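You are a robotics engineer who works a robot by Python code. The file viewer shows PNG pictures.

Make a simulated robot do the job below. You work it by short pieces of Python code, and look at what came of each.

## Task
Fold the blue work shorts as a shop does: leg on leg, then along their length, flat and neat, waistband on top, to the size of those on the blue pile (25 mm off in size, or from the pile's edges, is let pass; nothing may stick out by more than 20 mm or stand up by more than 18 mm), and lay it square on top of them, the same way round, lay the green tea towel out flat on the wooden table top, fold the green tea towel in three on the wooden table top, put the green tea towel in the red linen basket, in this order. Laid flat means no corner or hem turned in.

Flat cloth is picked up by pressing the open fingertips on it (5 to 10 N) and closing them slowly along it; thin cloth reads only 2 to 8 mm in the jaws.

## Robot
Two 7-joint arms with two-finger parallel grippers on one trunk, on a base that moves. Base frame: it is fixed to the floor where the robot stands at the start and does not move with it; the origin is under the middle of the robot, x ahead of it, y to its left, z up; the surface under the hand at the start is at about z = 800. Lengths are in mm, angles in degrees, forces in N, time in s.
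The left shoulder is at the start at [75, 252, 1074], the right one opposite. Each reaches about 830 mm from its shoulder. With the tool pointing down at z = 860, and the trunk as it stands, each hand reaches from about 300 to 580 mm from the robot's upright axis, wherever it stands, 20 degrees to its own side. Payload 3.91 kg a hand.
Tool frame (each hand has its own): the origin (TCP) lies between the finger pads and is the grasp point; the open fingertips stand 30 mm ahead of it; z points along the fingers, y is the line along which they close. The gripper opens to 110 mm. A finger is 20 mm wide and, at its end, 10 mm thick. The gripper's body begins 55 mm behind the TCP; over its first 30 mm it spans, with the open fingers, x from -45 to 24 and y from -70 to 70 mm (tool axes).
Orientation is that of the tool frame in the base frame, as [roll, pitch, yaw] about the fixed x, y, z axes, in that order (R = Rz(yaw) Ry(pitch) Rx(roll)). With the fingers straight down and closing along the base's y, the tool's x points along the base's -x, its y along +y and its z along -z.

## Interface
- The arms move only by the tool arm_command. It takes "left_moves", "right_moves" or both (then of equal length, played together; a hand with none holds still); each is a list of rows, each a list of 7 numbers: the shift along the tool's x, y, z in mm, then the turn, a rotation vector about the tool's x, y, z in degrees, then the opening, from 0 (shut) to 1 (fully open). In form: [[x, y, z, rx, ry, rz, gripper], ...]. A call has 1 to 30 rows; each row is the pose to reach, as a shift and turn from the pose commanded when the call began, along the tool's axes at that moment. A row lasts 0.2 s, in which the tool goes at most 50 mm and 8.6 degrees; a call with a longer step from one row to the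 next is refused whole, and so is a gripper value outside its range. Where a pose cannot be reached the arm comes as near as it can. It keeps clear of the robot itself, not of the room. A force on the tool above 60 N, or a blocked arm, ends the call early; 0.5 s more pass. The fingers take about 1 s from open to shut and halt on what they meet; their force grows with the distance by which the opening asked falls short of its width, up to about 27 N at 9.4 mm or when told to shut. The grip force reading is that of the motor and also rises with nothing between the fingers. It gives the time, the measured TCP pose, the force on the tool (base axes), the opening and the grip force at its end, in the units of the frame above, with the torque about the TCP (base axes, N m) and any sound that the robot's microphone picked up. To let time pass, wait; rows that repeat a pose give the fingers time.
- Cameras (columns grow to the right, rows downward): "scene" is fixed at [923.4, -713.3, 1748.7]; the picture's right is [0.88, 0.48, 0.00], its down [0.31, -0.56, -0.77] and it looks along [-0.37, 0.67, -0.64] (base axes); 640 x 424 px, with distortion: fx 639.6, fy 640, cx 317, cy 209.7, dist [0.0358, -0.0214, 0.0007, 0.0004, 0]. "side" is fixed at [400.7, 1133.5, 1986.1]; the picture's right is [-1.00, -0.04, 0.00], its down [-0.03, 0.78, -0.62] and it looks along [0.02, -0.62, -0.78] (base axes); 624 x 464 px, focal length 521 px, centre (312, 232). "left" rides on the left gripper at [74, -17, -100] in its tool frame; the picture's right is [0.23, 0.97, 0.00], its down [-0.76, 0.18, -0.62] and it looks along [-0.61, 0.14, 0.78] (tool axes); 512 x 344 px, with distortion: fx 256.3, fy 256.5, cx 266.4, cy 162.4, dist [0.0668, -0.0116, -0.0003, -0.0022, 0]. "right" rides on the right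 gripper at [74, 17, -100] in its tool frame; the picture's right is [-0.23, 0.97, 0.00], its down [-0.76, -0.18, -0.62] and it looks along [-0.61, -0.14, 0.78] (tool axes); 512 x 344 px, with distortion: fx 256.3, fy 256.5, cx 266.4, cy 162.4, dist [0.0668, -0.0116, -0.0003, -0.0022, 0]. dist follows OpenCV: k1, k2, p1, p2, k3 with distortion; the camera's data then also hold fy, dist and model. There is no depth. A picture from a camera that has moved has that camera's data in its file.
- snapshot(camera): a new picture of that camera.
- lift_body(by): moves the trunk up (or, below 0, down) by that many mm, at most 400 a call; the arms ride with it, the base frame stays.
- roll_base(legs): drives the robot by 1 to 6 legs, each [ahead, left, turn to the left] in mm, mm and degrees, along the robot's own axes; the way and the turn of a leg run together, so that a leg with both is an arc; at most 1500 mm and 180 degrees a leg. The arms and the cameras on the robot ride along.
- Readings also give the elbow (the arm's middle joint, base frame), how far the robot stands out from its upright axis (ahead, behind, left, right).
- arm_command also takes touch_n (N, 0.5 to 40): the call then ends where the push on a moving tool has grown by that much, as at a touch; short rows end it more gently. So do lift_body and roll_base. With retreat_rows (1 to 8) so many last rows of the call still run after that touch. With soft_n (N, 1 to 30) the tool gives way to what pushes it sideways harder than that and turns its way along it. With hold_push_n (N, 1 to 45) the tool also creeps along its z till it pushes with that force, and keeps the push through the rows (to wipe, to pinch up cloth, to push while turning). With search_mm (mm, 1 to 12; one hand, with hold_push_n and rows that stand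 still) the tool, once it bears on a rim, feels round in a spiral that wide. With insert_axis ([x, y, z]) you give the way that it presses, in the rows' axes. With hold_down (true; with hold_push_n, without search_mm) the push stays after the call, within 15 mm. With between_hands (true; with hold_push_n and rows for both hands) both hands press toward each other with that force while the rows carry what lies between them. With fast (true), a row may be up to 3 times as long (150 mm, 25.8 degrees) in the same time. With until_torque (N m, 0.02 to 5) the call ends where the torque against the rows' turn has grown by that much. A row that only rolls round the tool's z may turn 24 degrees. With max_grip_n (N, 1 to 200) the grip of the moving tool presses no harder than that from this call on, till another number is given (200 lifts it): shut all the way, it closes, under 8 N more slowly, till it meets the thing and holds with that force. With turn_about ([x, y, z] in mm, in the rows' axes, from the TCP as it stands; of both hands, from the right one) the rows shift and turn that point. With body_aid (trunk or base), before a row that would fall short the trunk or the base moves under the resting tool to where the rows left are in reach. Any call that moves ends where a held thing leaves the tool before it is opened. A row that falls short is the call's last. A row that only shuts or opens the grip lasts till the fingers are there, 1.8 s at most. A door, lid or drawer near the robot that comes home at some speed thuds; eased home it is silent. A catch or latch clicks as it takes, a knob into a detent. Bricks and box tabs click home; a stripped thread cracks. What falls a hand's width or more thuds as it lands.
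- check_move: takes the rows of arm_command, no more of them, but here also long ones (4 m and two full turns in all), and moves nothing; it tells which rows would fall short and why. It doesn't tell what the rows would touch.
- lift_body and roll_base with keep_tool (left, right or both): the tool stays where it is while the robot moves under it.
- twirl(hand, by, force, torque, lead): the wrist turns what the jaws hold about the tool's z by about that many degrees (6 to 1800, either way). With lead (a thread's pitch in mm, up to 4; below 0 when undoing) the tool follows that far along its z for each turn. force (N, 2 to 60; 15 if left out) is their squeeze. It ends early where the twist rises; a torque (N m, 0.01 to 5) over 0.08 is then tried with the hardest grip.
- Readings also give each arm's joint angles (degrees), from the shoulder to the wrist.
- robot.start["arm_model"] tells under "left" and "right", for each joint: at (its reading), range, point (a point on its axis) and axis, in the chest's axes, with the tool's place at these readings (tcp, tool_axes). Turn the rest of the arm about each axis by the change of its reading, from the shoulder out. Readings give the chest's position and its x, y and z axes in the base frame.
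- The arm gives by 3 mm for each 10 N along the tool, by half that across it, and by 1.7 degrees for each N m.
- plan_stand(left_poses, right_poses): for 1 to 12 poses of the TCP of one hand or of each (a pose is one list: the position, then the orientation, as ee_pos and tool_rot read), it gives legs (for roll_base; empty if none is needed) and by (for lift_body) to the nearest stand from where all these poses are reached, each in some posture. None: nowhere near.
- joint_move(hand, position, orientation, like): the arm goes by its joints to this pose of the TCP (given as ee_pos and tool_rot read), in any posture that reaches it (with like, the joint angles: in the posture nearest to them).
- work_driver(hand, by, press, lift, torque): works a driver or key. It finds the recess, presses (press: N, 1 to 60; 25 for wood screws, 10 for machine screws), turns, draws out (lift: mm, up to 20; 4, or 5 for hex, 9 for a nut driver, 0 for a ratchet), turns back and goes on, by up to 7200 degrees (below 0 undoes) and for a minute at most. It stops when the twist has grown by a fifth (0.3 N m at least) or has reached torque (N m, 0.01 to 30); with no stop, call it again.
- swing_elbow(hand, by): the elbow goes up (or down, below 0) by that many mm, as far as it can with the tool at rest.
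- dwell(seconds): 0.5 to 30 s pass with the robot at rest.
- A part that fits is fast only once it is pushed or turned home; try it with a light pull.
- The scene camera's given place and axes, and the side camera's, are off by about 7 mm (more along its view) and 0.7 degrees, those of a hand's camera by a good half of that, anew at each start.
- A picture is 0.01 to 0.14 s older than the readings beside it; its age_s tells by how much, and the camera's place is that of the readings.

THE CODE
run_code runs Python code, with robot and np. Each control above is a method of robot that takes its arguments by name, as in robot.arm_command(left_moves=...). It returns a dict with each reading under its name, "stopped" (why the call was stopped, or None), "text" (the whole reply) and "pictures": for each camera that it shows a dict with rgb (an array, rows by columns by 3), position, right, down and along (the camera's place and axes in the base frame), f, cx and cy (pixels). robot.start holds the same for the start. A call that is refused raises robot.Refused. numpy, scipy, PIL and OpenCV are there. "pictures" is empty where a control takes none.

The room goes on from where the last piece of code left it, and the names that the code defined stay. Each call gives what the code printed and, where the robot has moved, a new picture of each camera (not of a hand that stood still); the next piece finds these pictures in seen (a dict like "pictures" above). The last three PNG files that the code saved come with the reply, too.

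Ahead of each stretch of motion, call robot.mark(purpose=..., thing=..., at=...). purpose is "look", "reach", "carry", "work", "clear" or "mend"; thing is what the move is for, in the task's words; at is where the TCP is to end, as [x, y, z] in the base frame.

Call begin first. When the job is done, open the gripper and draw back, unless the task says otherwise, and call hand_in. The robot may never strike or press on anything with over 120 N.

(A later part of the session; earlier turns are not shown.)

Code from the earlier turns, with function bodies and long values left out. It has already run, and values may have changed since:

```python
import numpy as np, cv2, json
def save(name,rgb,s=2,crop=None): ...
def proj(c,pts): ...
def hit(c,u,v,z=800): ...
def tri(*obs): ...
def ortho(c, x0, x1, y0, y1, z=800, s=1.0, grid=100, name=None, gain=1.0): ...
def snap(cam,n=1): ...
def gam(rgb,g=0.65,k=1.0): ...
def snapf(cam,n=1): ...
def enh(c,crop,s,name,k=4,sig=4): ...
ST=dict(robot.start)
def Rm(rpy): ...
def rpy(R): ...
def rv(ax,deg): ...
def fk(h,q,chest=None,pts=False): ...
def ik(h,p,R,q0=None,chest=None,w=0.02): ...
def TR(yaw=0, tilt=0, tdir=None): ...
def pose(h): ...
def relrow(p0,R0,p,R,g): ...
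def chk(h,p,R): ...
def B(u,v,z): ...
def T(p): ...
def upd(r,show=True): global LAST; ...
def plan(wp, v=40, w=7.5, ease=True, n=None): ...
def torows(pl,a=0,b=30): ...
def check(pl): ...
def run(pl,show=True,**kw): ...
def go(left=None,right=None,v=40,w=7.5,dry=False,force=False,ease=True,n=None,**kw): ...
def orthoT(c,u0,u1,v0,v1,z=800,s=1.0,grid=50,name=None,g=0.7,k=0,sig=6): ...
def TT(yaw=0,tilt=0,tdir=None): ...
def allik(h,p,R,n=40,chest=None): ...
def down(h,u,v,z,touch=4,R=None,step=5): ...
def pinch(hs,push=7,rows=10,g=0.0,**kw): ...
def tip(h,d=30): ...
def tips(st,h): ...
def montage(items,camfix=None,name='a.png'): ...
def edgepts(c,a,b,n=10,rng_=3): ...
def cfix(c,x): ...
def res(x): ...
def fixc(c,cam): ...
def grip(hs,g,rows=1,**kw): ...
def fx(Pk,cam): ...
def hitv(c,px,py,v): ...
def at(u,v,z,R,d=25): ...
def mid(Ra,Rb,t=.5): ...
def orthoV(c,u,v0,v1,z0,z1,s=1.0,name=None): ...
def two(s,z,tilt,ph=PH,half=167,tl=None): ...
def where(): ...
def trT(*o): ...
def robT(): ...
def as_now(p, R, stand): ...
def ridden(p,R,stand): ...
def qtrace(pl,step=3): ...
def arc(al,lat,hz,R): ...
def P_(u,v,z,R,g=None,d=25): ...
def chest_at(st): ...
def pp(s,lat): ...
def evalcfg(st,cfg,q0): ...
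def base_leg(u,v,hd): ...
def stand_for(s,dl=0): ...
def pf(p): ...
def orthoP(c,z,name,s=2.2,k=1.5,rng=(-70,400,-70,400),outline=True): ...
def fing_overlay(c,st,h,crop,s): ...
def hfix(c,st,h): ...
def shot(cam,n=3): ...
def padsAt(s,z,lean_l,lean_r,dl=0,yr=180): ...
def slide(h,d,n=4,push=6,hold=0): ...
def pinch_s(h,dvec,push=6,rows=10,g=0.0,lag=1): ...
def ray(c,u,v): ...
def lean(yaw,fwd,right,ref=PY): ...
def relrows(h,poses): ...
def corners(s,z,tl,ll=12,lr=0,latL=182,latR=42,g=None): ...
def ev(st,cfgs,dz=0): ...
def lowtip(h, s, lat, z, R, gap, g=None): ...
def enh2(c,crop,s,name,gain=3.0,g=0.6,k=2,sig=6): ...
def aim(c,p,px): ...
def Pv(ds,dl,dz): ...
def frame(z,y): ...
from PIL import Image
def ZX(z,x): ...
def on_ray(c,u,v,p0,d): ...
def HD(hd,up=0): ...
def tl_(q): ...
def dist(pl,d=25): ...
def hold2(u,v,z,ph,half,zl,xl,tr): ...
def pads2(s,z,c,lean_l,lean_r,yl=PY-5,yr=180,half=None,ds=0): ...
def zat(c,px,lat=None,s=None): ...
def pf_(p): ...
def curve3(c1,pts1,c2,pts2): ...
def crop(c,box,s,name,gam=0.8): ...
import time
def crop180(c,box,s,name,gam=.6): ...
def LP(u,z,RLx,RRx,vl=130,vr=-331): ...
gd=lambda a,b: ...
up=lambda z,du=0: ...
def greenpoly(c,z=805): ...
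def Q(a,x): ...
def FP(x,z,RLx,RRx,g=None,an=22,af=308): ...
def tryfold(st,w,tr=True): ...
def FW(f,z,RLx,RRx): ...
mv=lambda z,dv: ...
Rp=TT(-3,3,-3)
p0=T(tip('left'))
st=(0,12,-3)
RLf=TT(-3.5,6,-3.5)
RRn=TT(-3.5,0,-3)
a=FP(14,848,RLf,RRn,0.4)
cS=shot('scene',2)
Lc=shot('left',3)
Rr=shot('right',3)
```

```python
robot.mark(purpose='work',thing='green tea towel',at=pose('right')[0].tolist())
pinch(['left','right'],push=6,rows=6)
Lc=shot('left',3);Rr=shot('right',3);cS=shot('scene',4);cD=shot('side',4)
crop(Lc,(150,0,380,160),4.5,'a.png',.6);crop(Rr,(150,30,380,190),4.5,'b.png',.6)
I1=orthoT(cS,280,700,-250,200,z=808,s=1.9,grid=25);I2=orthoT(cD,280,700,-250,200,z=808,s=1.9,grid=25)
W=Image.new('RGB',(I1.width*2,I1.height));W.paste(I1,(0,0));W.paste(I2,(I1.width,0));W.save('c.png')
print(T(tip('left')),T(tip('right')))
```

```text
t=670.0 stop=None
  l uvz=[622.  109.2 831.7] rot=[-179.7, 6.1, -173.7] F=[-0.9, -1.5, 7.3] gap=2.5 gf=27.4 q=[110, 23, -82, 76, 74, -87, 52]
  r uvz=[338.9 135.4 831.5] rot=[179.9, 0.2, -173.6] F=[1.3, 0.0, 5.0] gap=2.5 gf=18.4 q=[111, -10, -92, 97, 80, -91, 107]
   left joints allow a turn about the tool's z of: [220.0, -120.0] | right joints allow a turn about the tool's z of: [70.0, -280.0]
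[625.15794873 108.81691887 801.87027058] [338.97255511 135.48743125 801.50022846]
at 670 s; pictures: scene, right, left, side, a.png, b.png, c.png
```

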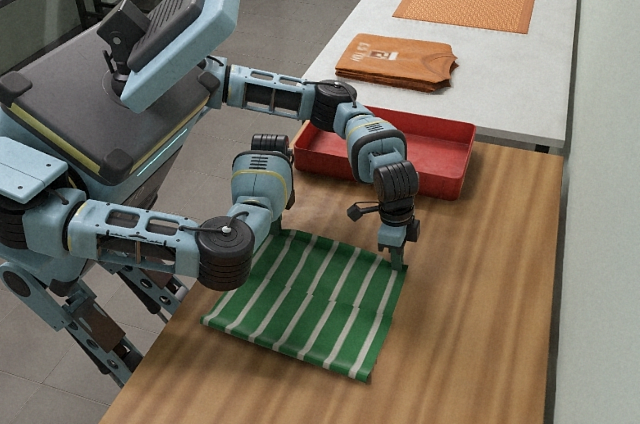

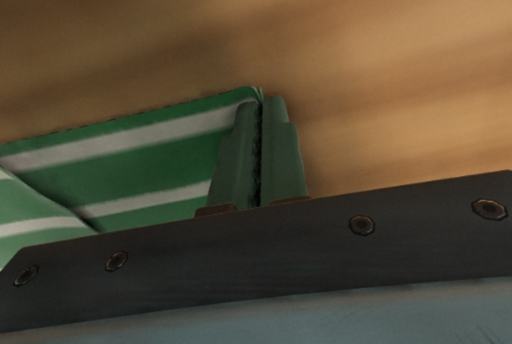

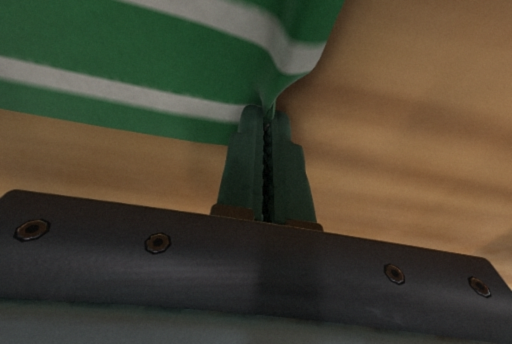

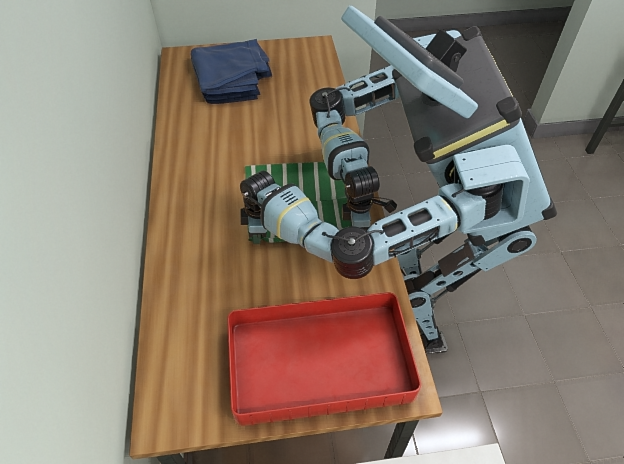

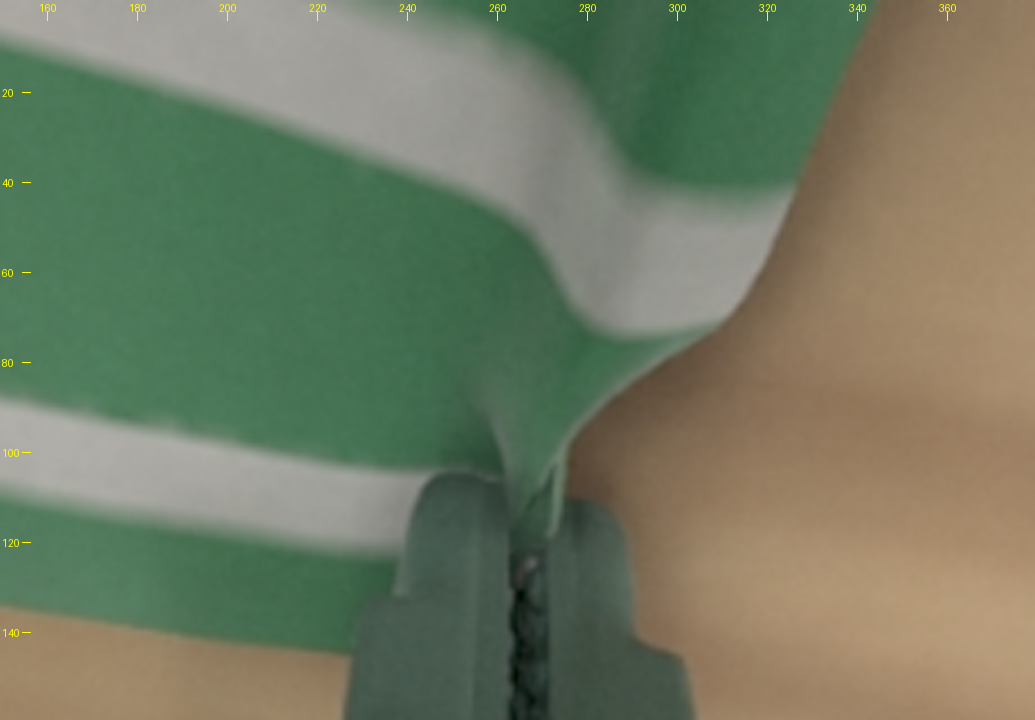

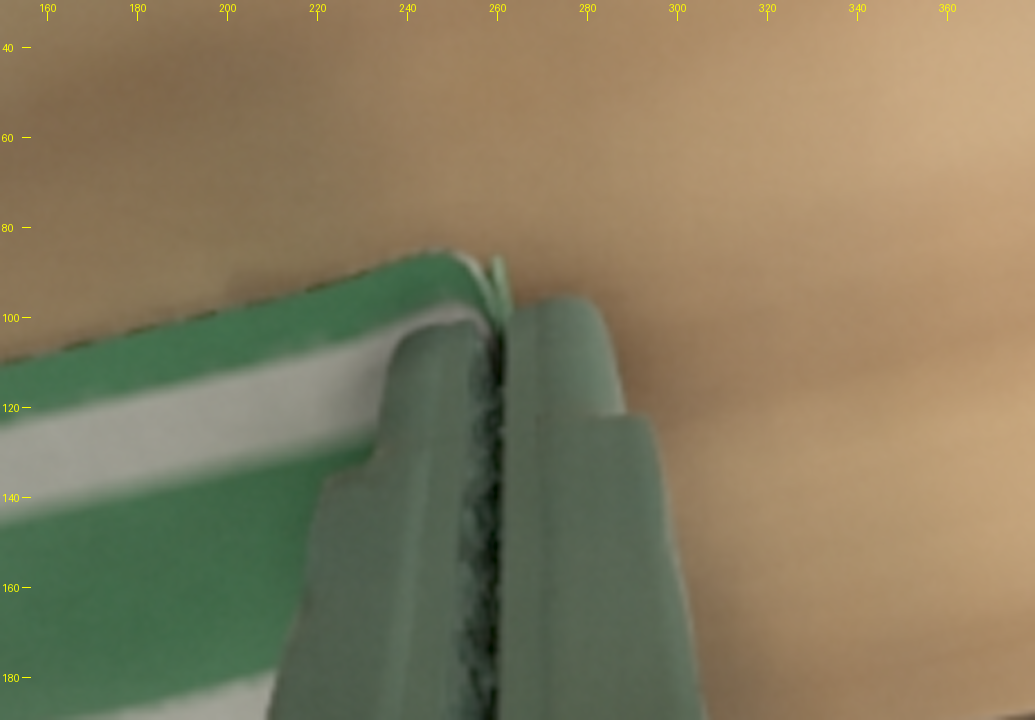

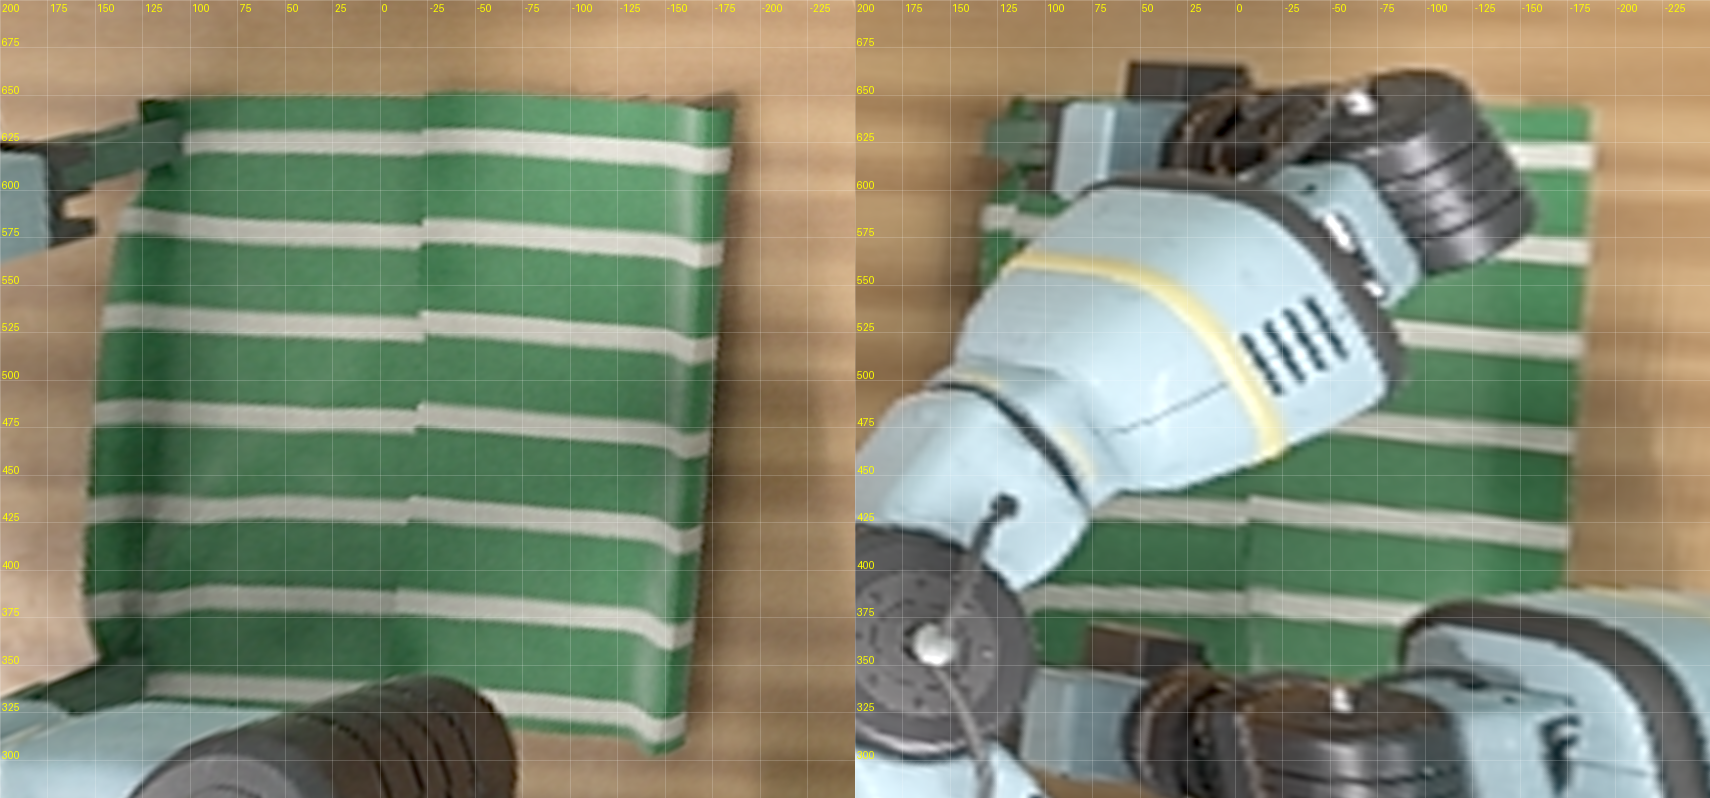

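```python
tl=T(tip('left'));tr_=T(tip('right'))
dF=np.array([-9.,-262.])
def FW(f,z,RLx,RRx): return P_(*(tl[:2]+dF*f+np.array([1.5,0])*min(1,f*8)),z+1,RLx,d=30),P_(*(tr_[:2]+dF*f),z,RRx,d=30)
w=[FW(.06,822,RLf,RRn),FW(.30,881,TT(-3.5,10,-3),RRn),FW(.52,907,TT(-3.5,14,-5),RRn),FW(.76,877,TT(-3.5,18,-10),RRn),FW(1,824,TT(-3.5,21,-15),RRn)]
pl=go(left=[x[0] for x in w],right=[x[1] for x in w],v=22,dry=True);qtrace(pl,100);print(dist(pl,28))
robot.mark(purpose='work',thing='green tea towel',at=w[-1][1][0].tolist())
go(left=[x[0] for x in w],right=[x[1] for x in w],v=22)
Lc=shot('left',3);Rr=shot('right',3);cS=shot('scene',3);cD=shot('side',3)
crop(cS,(170,230,430,410),4.2,'a.png',.7)
I1=orthoT(cS,280,700,-250,100,z=812,s=2.2,grid=25);I2=orthoT(cD,280,700,-250,100,z=812,s=2.2,grid=25)
W=Image.new('RGB',(I1.width*2,I1.height));W.paste(I1,(0,0));W.paste(I2,(I1.width,0));W.save('c.png')
print(T(tip('left')),T(tip('right')))
```

```text
rows 17 CHECK: every row is in reach
l 0 [110.  22. -82.  76.  75. -88.  52.] 0.0 0.0 elb [ 405.  345. 1023.]
l 16 [113. -14. -86.  51.  63. -77.  65.] 0.0 0.0 elb [ 394.  139. 1037.]
r 0 [111.  -9. -91.  98.  80. -92. 107.] 0.0 0.0 elb [ 384. -174. 1023.]
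r 16 [109.  38. -85. 136.  81. -95.  99.] 0.0 0.0 elb [ 329. -434. 1021.]
[287, 288, 288, 289, 289, 289, 289, 289, 288, 288, 288, 288, 288, 288, 288, 288, 288]
t=673.9 stop=None
  l uvz=[ 606.9 -149.7  849.1] rot=[-175.9, 20.4, -173.2] F=[-0.7, 0.2, -0.5] gap=2.5 gf=27.4 q=[113, -14, -86, 51, 63, -77, 65]
  r uvz=[ 329.6 -125.7  851.8] rot=[-179.9, -0.4, -174.1] F=[1.2, 0.6, 0.6] gap=2.5 gf=19.0 q=[112, 38, -88, 136, 82, -92, 100]
   left joints allow a turn about the tool's z of: [240.0, -110.0] | right joints allow a turn about the tool's z of: [70.0, -270.0]
[ 617.16349742 -152.35852739  821.05350156] [ 329.41484996 -125.77465605  821.80077677]
at 674 s; pictures: scene, right, left, side, a.png, c.png
```

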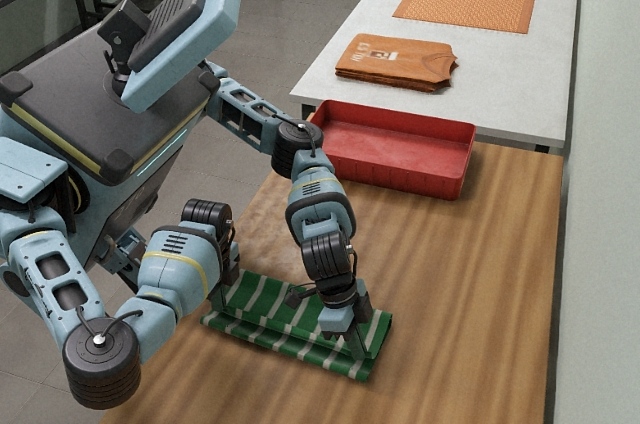

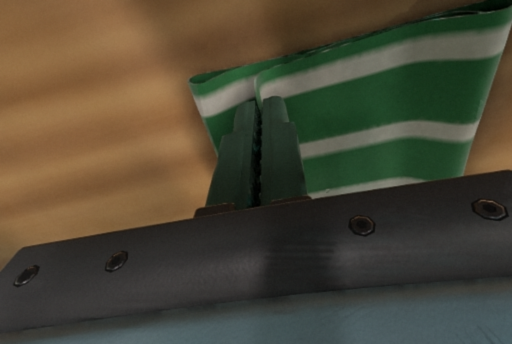

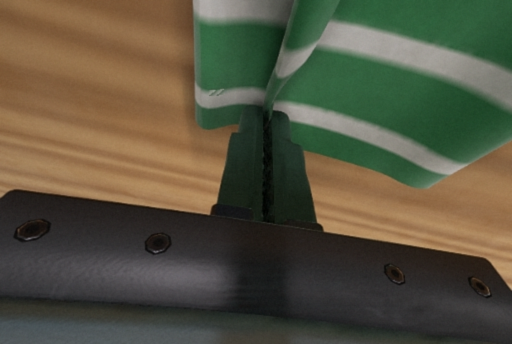

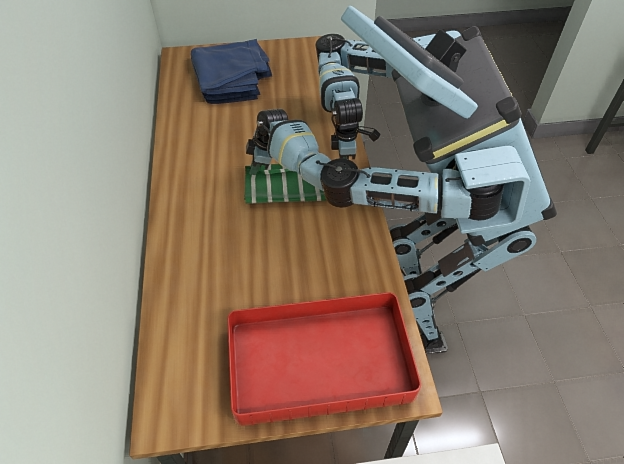

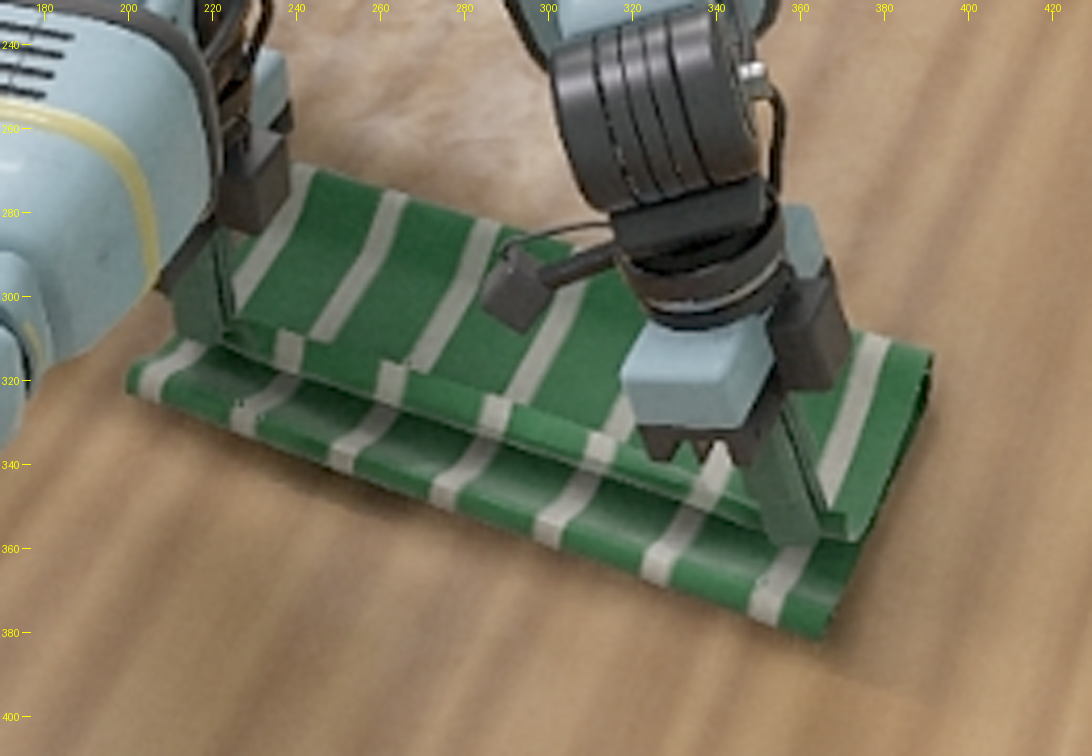

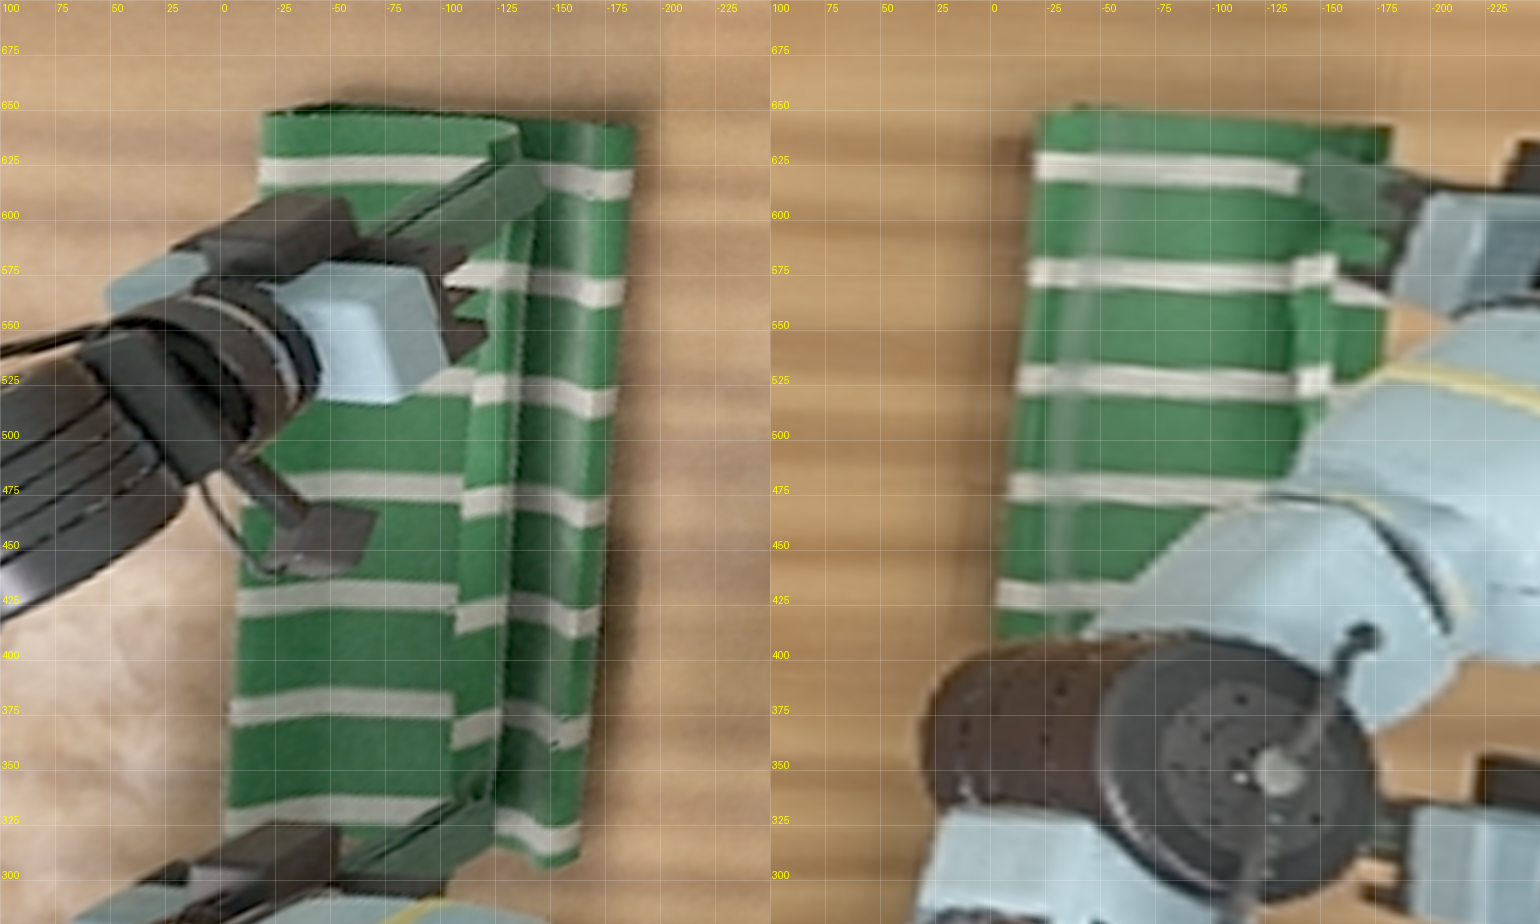

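```python
tl=T(tip('left'));tr_=T(tip('right'))
def leanR(yaw,fwd,right): return lean(yaw,fwd,right,ref=-3)
seq=[(0,4,.12),(1,10,.27),(3,18,.28),(3,27,.28),(-2,35,.28),(-9,40,.28),(-12,41,.28),(-12,41,.28),(-3,41,.28),(15,39,.3),(34,33,.35),(44,26,.4),(47,23,.4)]
plx={'left':[P_(tl[0]+d*.0,tl[1]-d,tl[2]+z+2.5,leanR(-3.5,20.5,4.4+d*.26),g,d=30) for z,d,g in seq],'right':[P_(tr_[0]-d*.06,tr_[1]-d,tr_[2]+z-1,leanR(-3.5,0.01,d*.2),g,d=30) for z,d,g in seq]}
t=check(plx);print(t);qtrace(plx,6)
if 'short' not in t:
    robot.mark(purpose='work',thing='green tea towel',at=plx['right'][6][0].tolist())
    run(plx);time.sleep(1)
    Lc=shot('left',3);Rr=shot('right',3);cS=shot('scene',4);cD=shot('side',4)
    crop(cS,(170,230,430,410),4.2,'a.png',.7)
    I1=orthoT(cS,280,700,-250,100,z=812,s=2.2,grid=25);I2=orthoT(cD,280,700,-250,100,z=812,s=2.2,grid=25)
    W=Image.new('RGB',(I1.width*2,I1.height));W.paste(I1,(0,0));W.paste(I2,(I1.width,0));W.save('c.png')
```

```text
every row is in reach
l 0 [113. -14. -85.  51.  63. -76.  66.] 0.0 0.0 elb [ 395.  140. 1034.]
l 6 [109. -15. -83.  49.  63. -67.  64.] 0.0 0.0 elb [ 390.  134. 1018.]
l 12 [116. -14. -81.  51.  66. -76.  65.] 0.0 0.0 elb [ 397.  139. 1054.]
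r 0 [112.  38. -89. 137.  82. -93.  99.] 0.0 0.0 elb [ 331. -435. 1033.]
r 6 [112.  40. -93. 137.  81. -98.  98.] 0.0 0.0 elb [ 325. -444. 1035.]
r 12 [118.  39. -85. 138.  91. -98. 100.] 0.0 0.0 elb [ 331. -439. 1066.]
t=677.0 stop=None
  l uvz=[ 607.3 -169.   898.3] rot=[-169.2, 20.6, -171.9] F=[0.2, 0.3, -0.5] gap=43.7 gf=0.1 q=[116, -14, -81, 52, 66, -76, 65]
  r uvz=[ 328.3 -146.6  897.4] rot=[-175.5, 0.3, -173.6] F=[0.2, 0.1, 0.5] gap=44.3 gf=0.0 q=[118, 39, -85, 138, 91, -98, 100]
   left joints allow a turn about the tool's z of: [240.0, -110.0] | right joints allow a turn about the tool's z of: [70.0, -270.0]
at 677 s; pictures: scene, right, left, side, a.png, c.png
```

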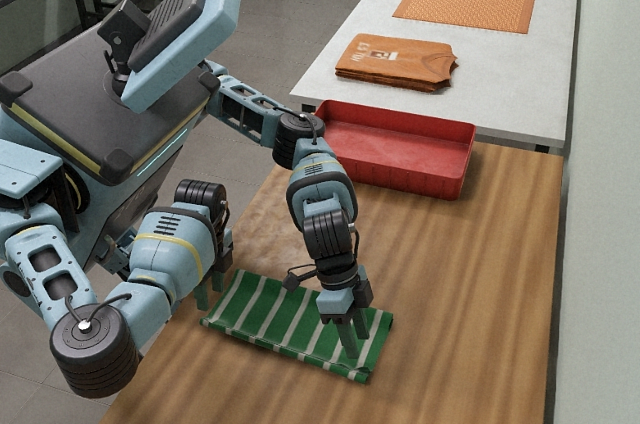

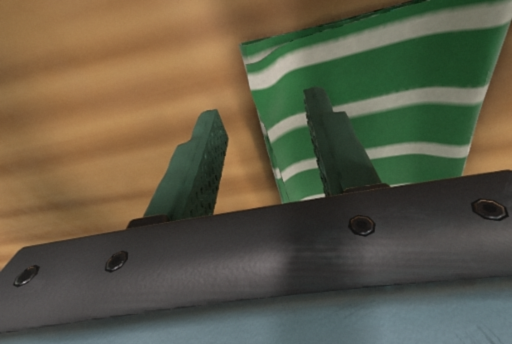

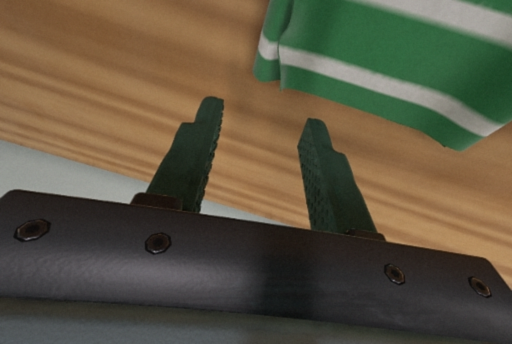

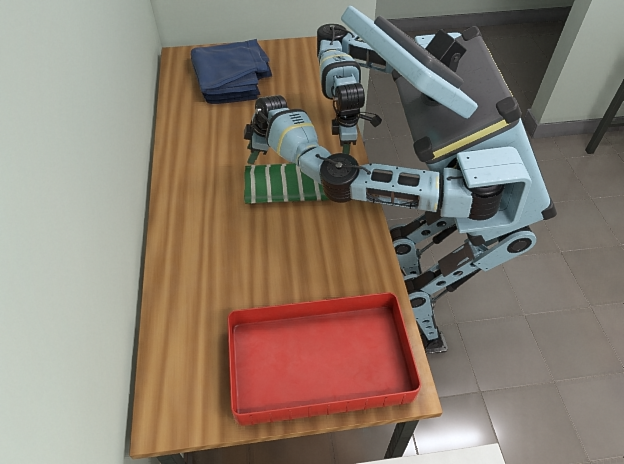

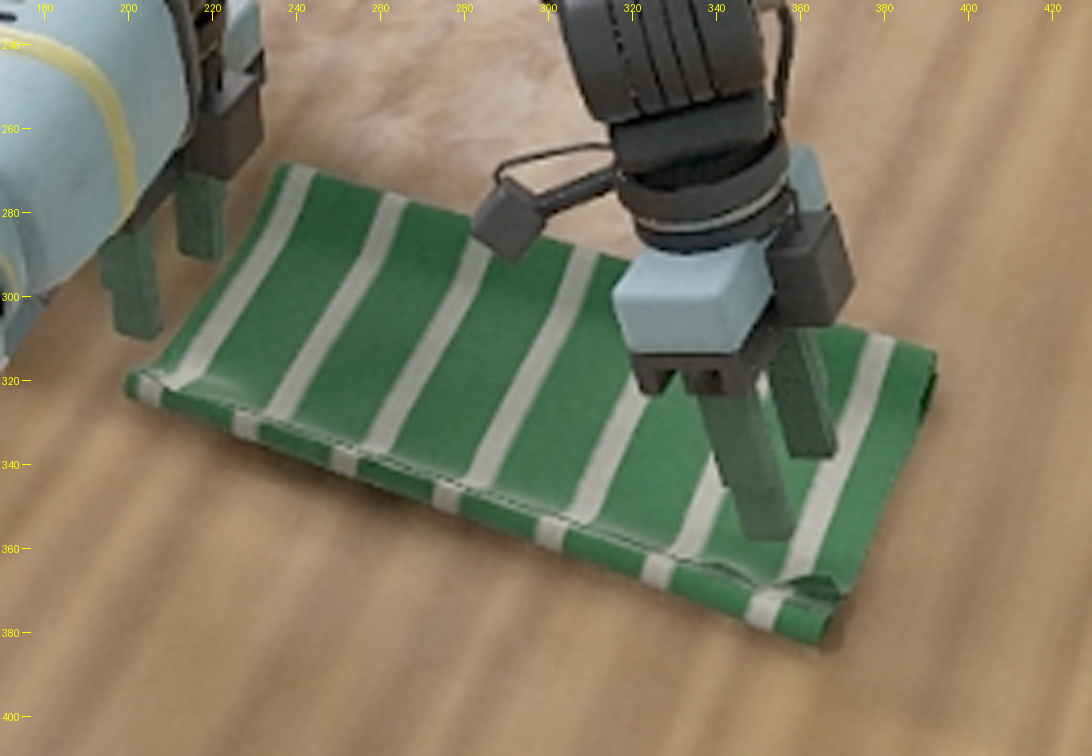

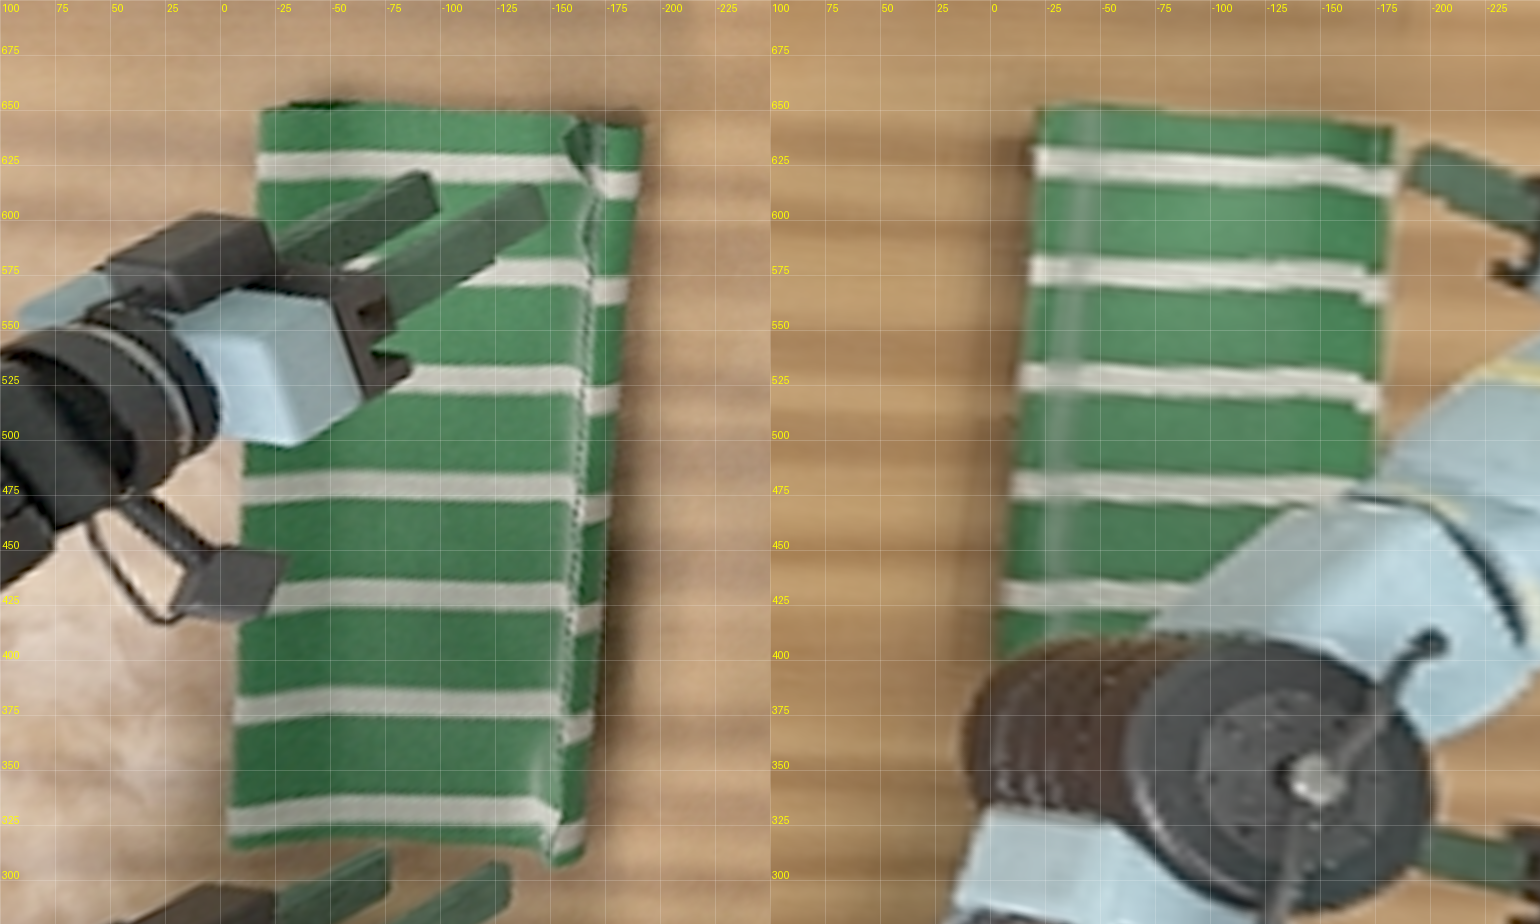

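```python
Lc=shot('left',5);cS=shot('scene',8);cD=shot('side',8)
crop(cS,(335,300,405,392),11,'a.png',.7);crop(cD,(236,152,286,210),17,'b.png',.7);crop(Lc,(235,0,512,165),4,'c.png',.6)
```

```text
at 677 s; pictures: a.png, b.png, c.png
```

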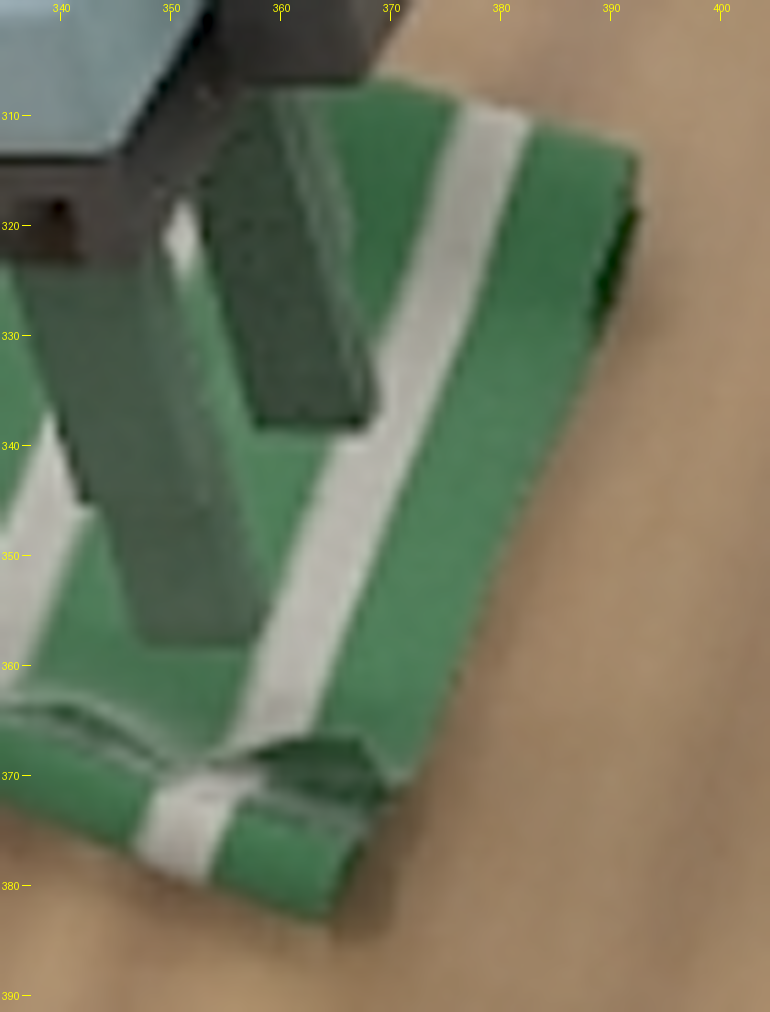

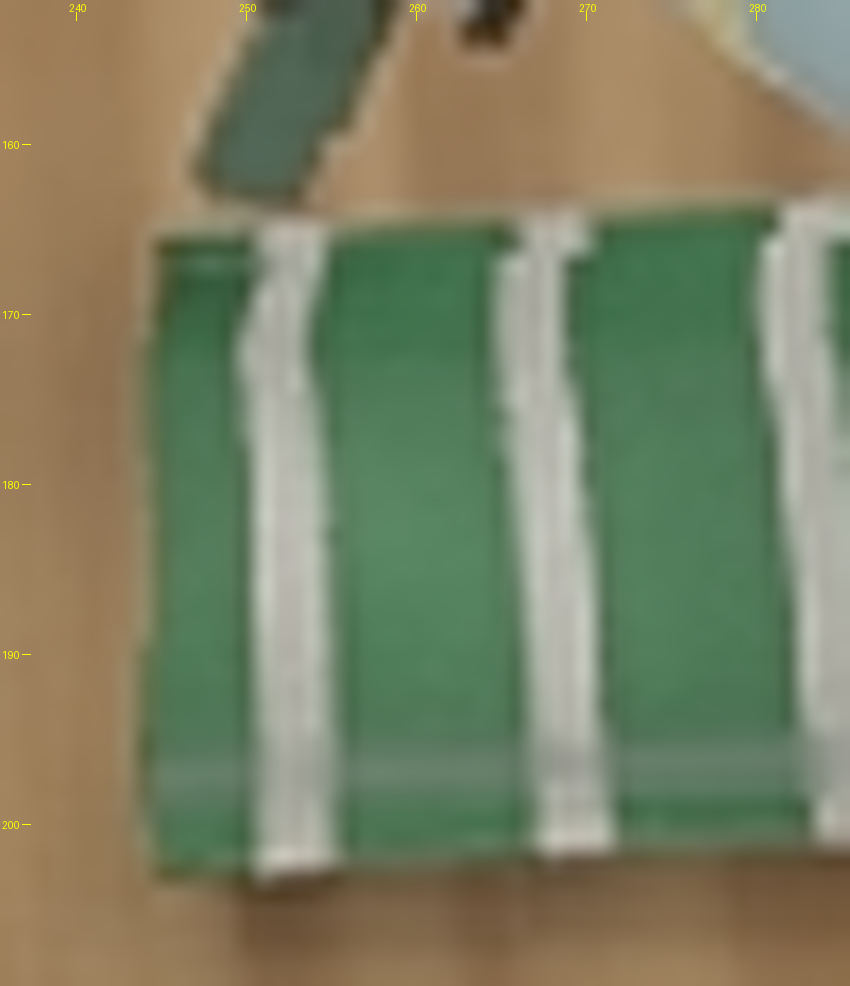

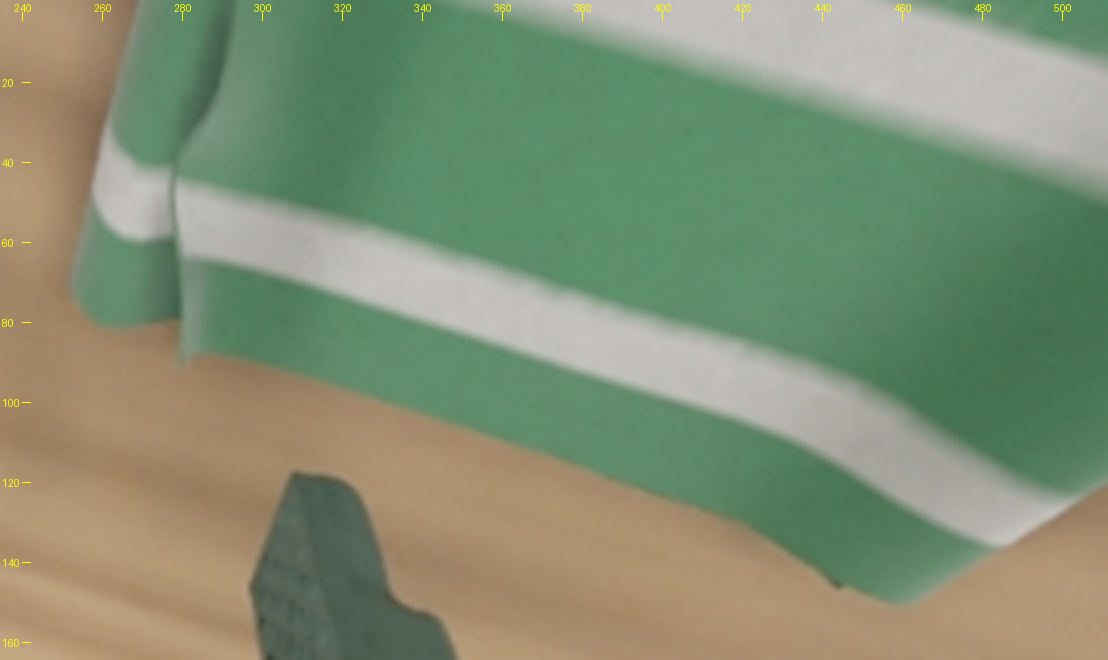

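```python
print('Btip',trT((cS,367.5,367),(cD,246,166.5)),'loop2',trT((cS,392.3,313.5),(cD,244,197.5)),'loop1',trT((cS,366,375),(cD,244.5,166)))
crop(cS,(280,85,490,210),5.5,'a.png',.7);crop(cD,(215,280,435,435),5.2,'b.png',.7)
```

```text
Btip (array([ 639.1, -165.6,  824.3]), [1.0, 1.0]) loop2 (array([651.3, -32. , 826.2]), [0.3, 0.3]) loop1 (array([ 642. , -176.9,  816.7]), [1.0, 1.0])
at 677 s; pictures: a.png, b.png
```

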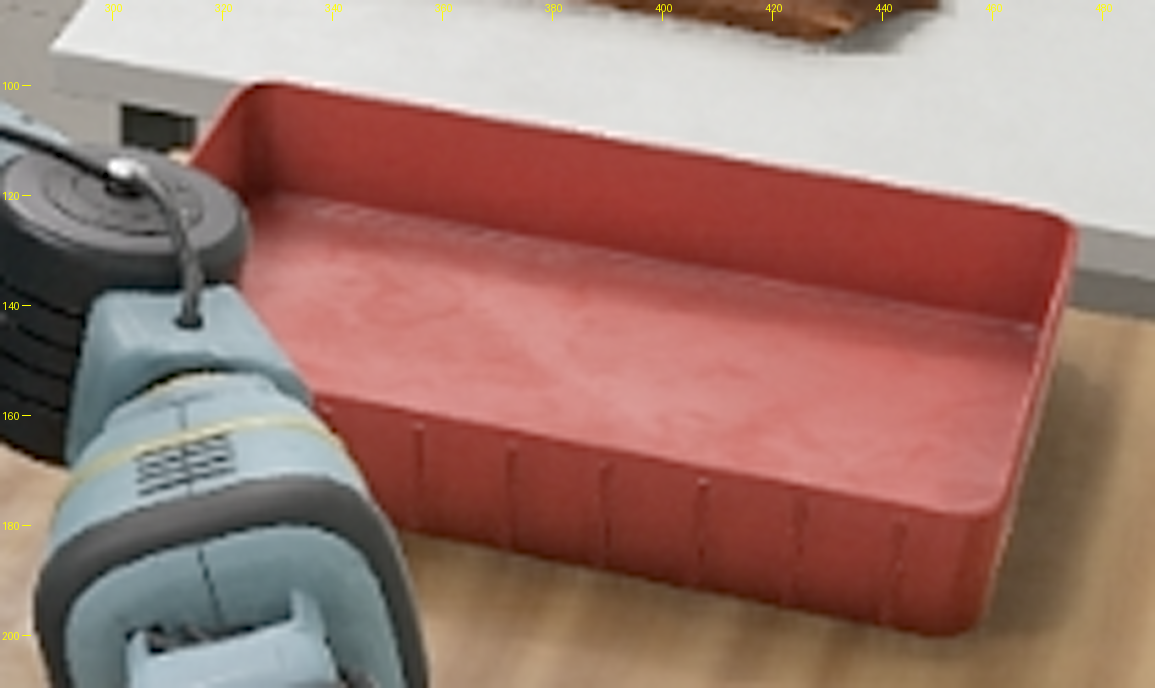

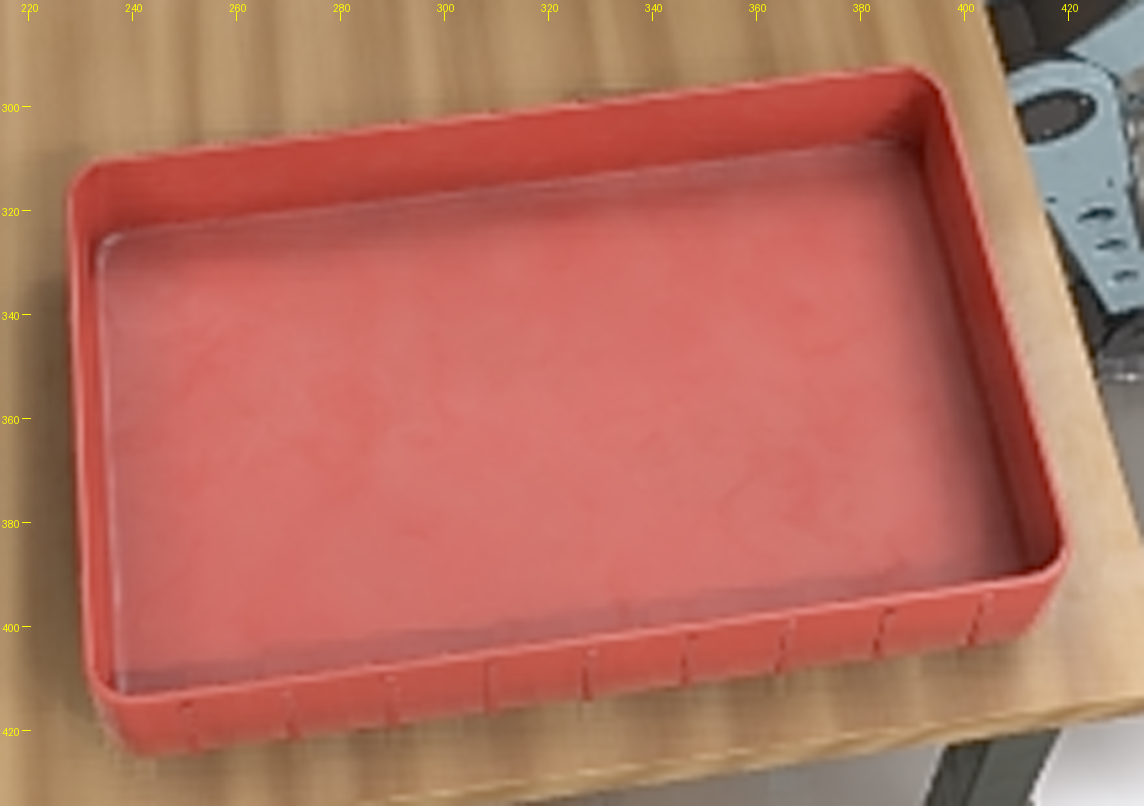

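```python
print('FR',trT((cS,459.5,176.5),(cD,230,312.3)),'FL',trT((cS,473.5,124.8),(cD,234,412.5)),'NL',trT((cS,324,100.3),(cD,417.8,388.5)))
zr=trT((cS,459.5,176.5),(cD,230,312.3))[0][2]
print('rim right',[T(hit(cD,*a,zr)).round(0) for a in [(240,310),(385,292.5)]],'rim left',[T(hit(cD,*a,zr)).round(0) for a in [(245,413.5),(408,391)]])
print('rim far',[T(hit(cD,*a,zr)).round(0) for a in [(228,322),(231.5,402)]],'rim near',[T(hit(cD,*a,zr)).round(0) for a in [(398,303),(419,378)]])
print('floor right',[T(hit(cD,*a,807)).round(0) for a in [(240,323.5),(385,306.5)]],'floor left',[T(hit(cS,*a,807)).round(0) for a in [(335,121),(465,144)]],'floor far',[T(hit(cD,*a,807)).round(0) for a in [(233.5,330),(237.5,405)]])
print('floor z',trT((cS,468,144.5),(cD,238,424)))
print('strip',[T(hit(cS,*a,z)).round(0) for a,z in [((236,268),822),((392,313),822),((199.5,322),808),((364,383),808)]])
```

```text
FR (array([702.6, 384.7, 874.6]), [1.2, 1.2]) FL (array([700.9, 628.1, 872.7]), [0.8, 0.8]) NL (array([296.8, 626.3, 868.9]), [4.7, 4.7])
rim right [array([677., 382., 875.]), array([320., 380., 875.])] rim left [array([679., 634., 875.]), array([326., 632., 875.])]
rim far [array([707., 410., 875.]), array([706., 605., 875.])] rim near [array([295., 413., 875.]), array([294., 607., 875.])]
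floor right [array([684., 380., 807.]), array([312., 380., 807.])] floor left [array([323., 632., 807.]), array([687., 635., 807.])] floor far [array([701., 396., 807.]), array([700., 587., 807.])]
floor z (array([697.8, 630.9, 809.7]), [2.6, 2.6])
strip [array([317., -14., 822.]), array([650., -27., 822.]), array([ 307., -158.,  808.]), array([ 641., -188.,  808.])]
at 677 s; pictures: none, as the robot has not moved
```

```python
print('white corner',trT((cS,289,93),(cD,497.5,444)))
print('white far',T(hit(cS,564,140,trT((cS,289,93),(cD,497.5,444))[0][2])).round(0))
print('wood leg',T(hit(cD,400,455,0)).round(0),T(hit(cD,408,425,700)).round(0))
print(ST['stands out'])
Image.fromarray(np.clip(cD['rgbf'],0,255).astype(np.uint8)).resize((1248,928),Image.BICUBIC).save('b.png')
for a in [(447,350),(430,350),(443,325)]: print('base pts',T(hit(cD,*a,150)).round(0),T(hit(cD,*a,0)).round(0))
```

```text
white corner (array([143.1, 746.3, 802.8]), [2.3, 2.3])
white far [935. 749. 803.]
wood leg [202. 533.   0.] [305. 649. 700.]
[640.0, 310.0, 320.0, 500.0]
base pts [-36. 224. 150.] [-87. 156.   0.]
base pts [ 28. 215. 150.] [-18. 147.   0.]
base pts [-51. 118. 150.] [-104.   42.    0.]
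at 677 s; pictures: b.png
```

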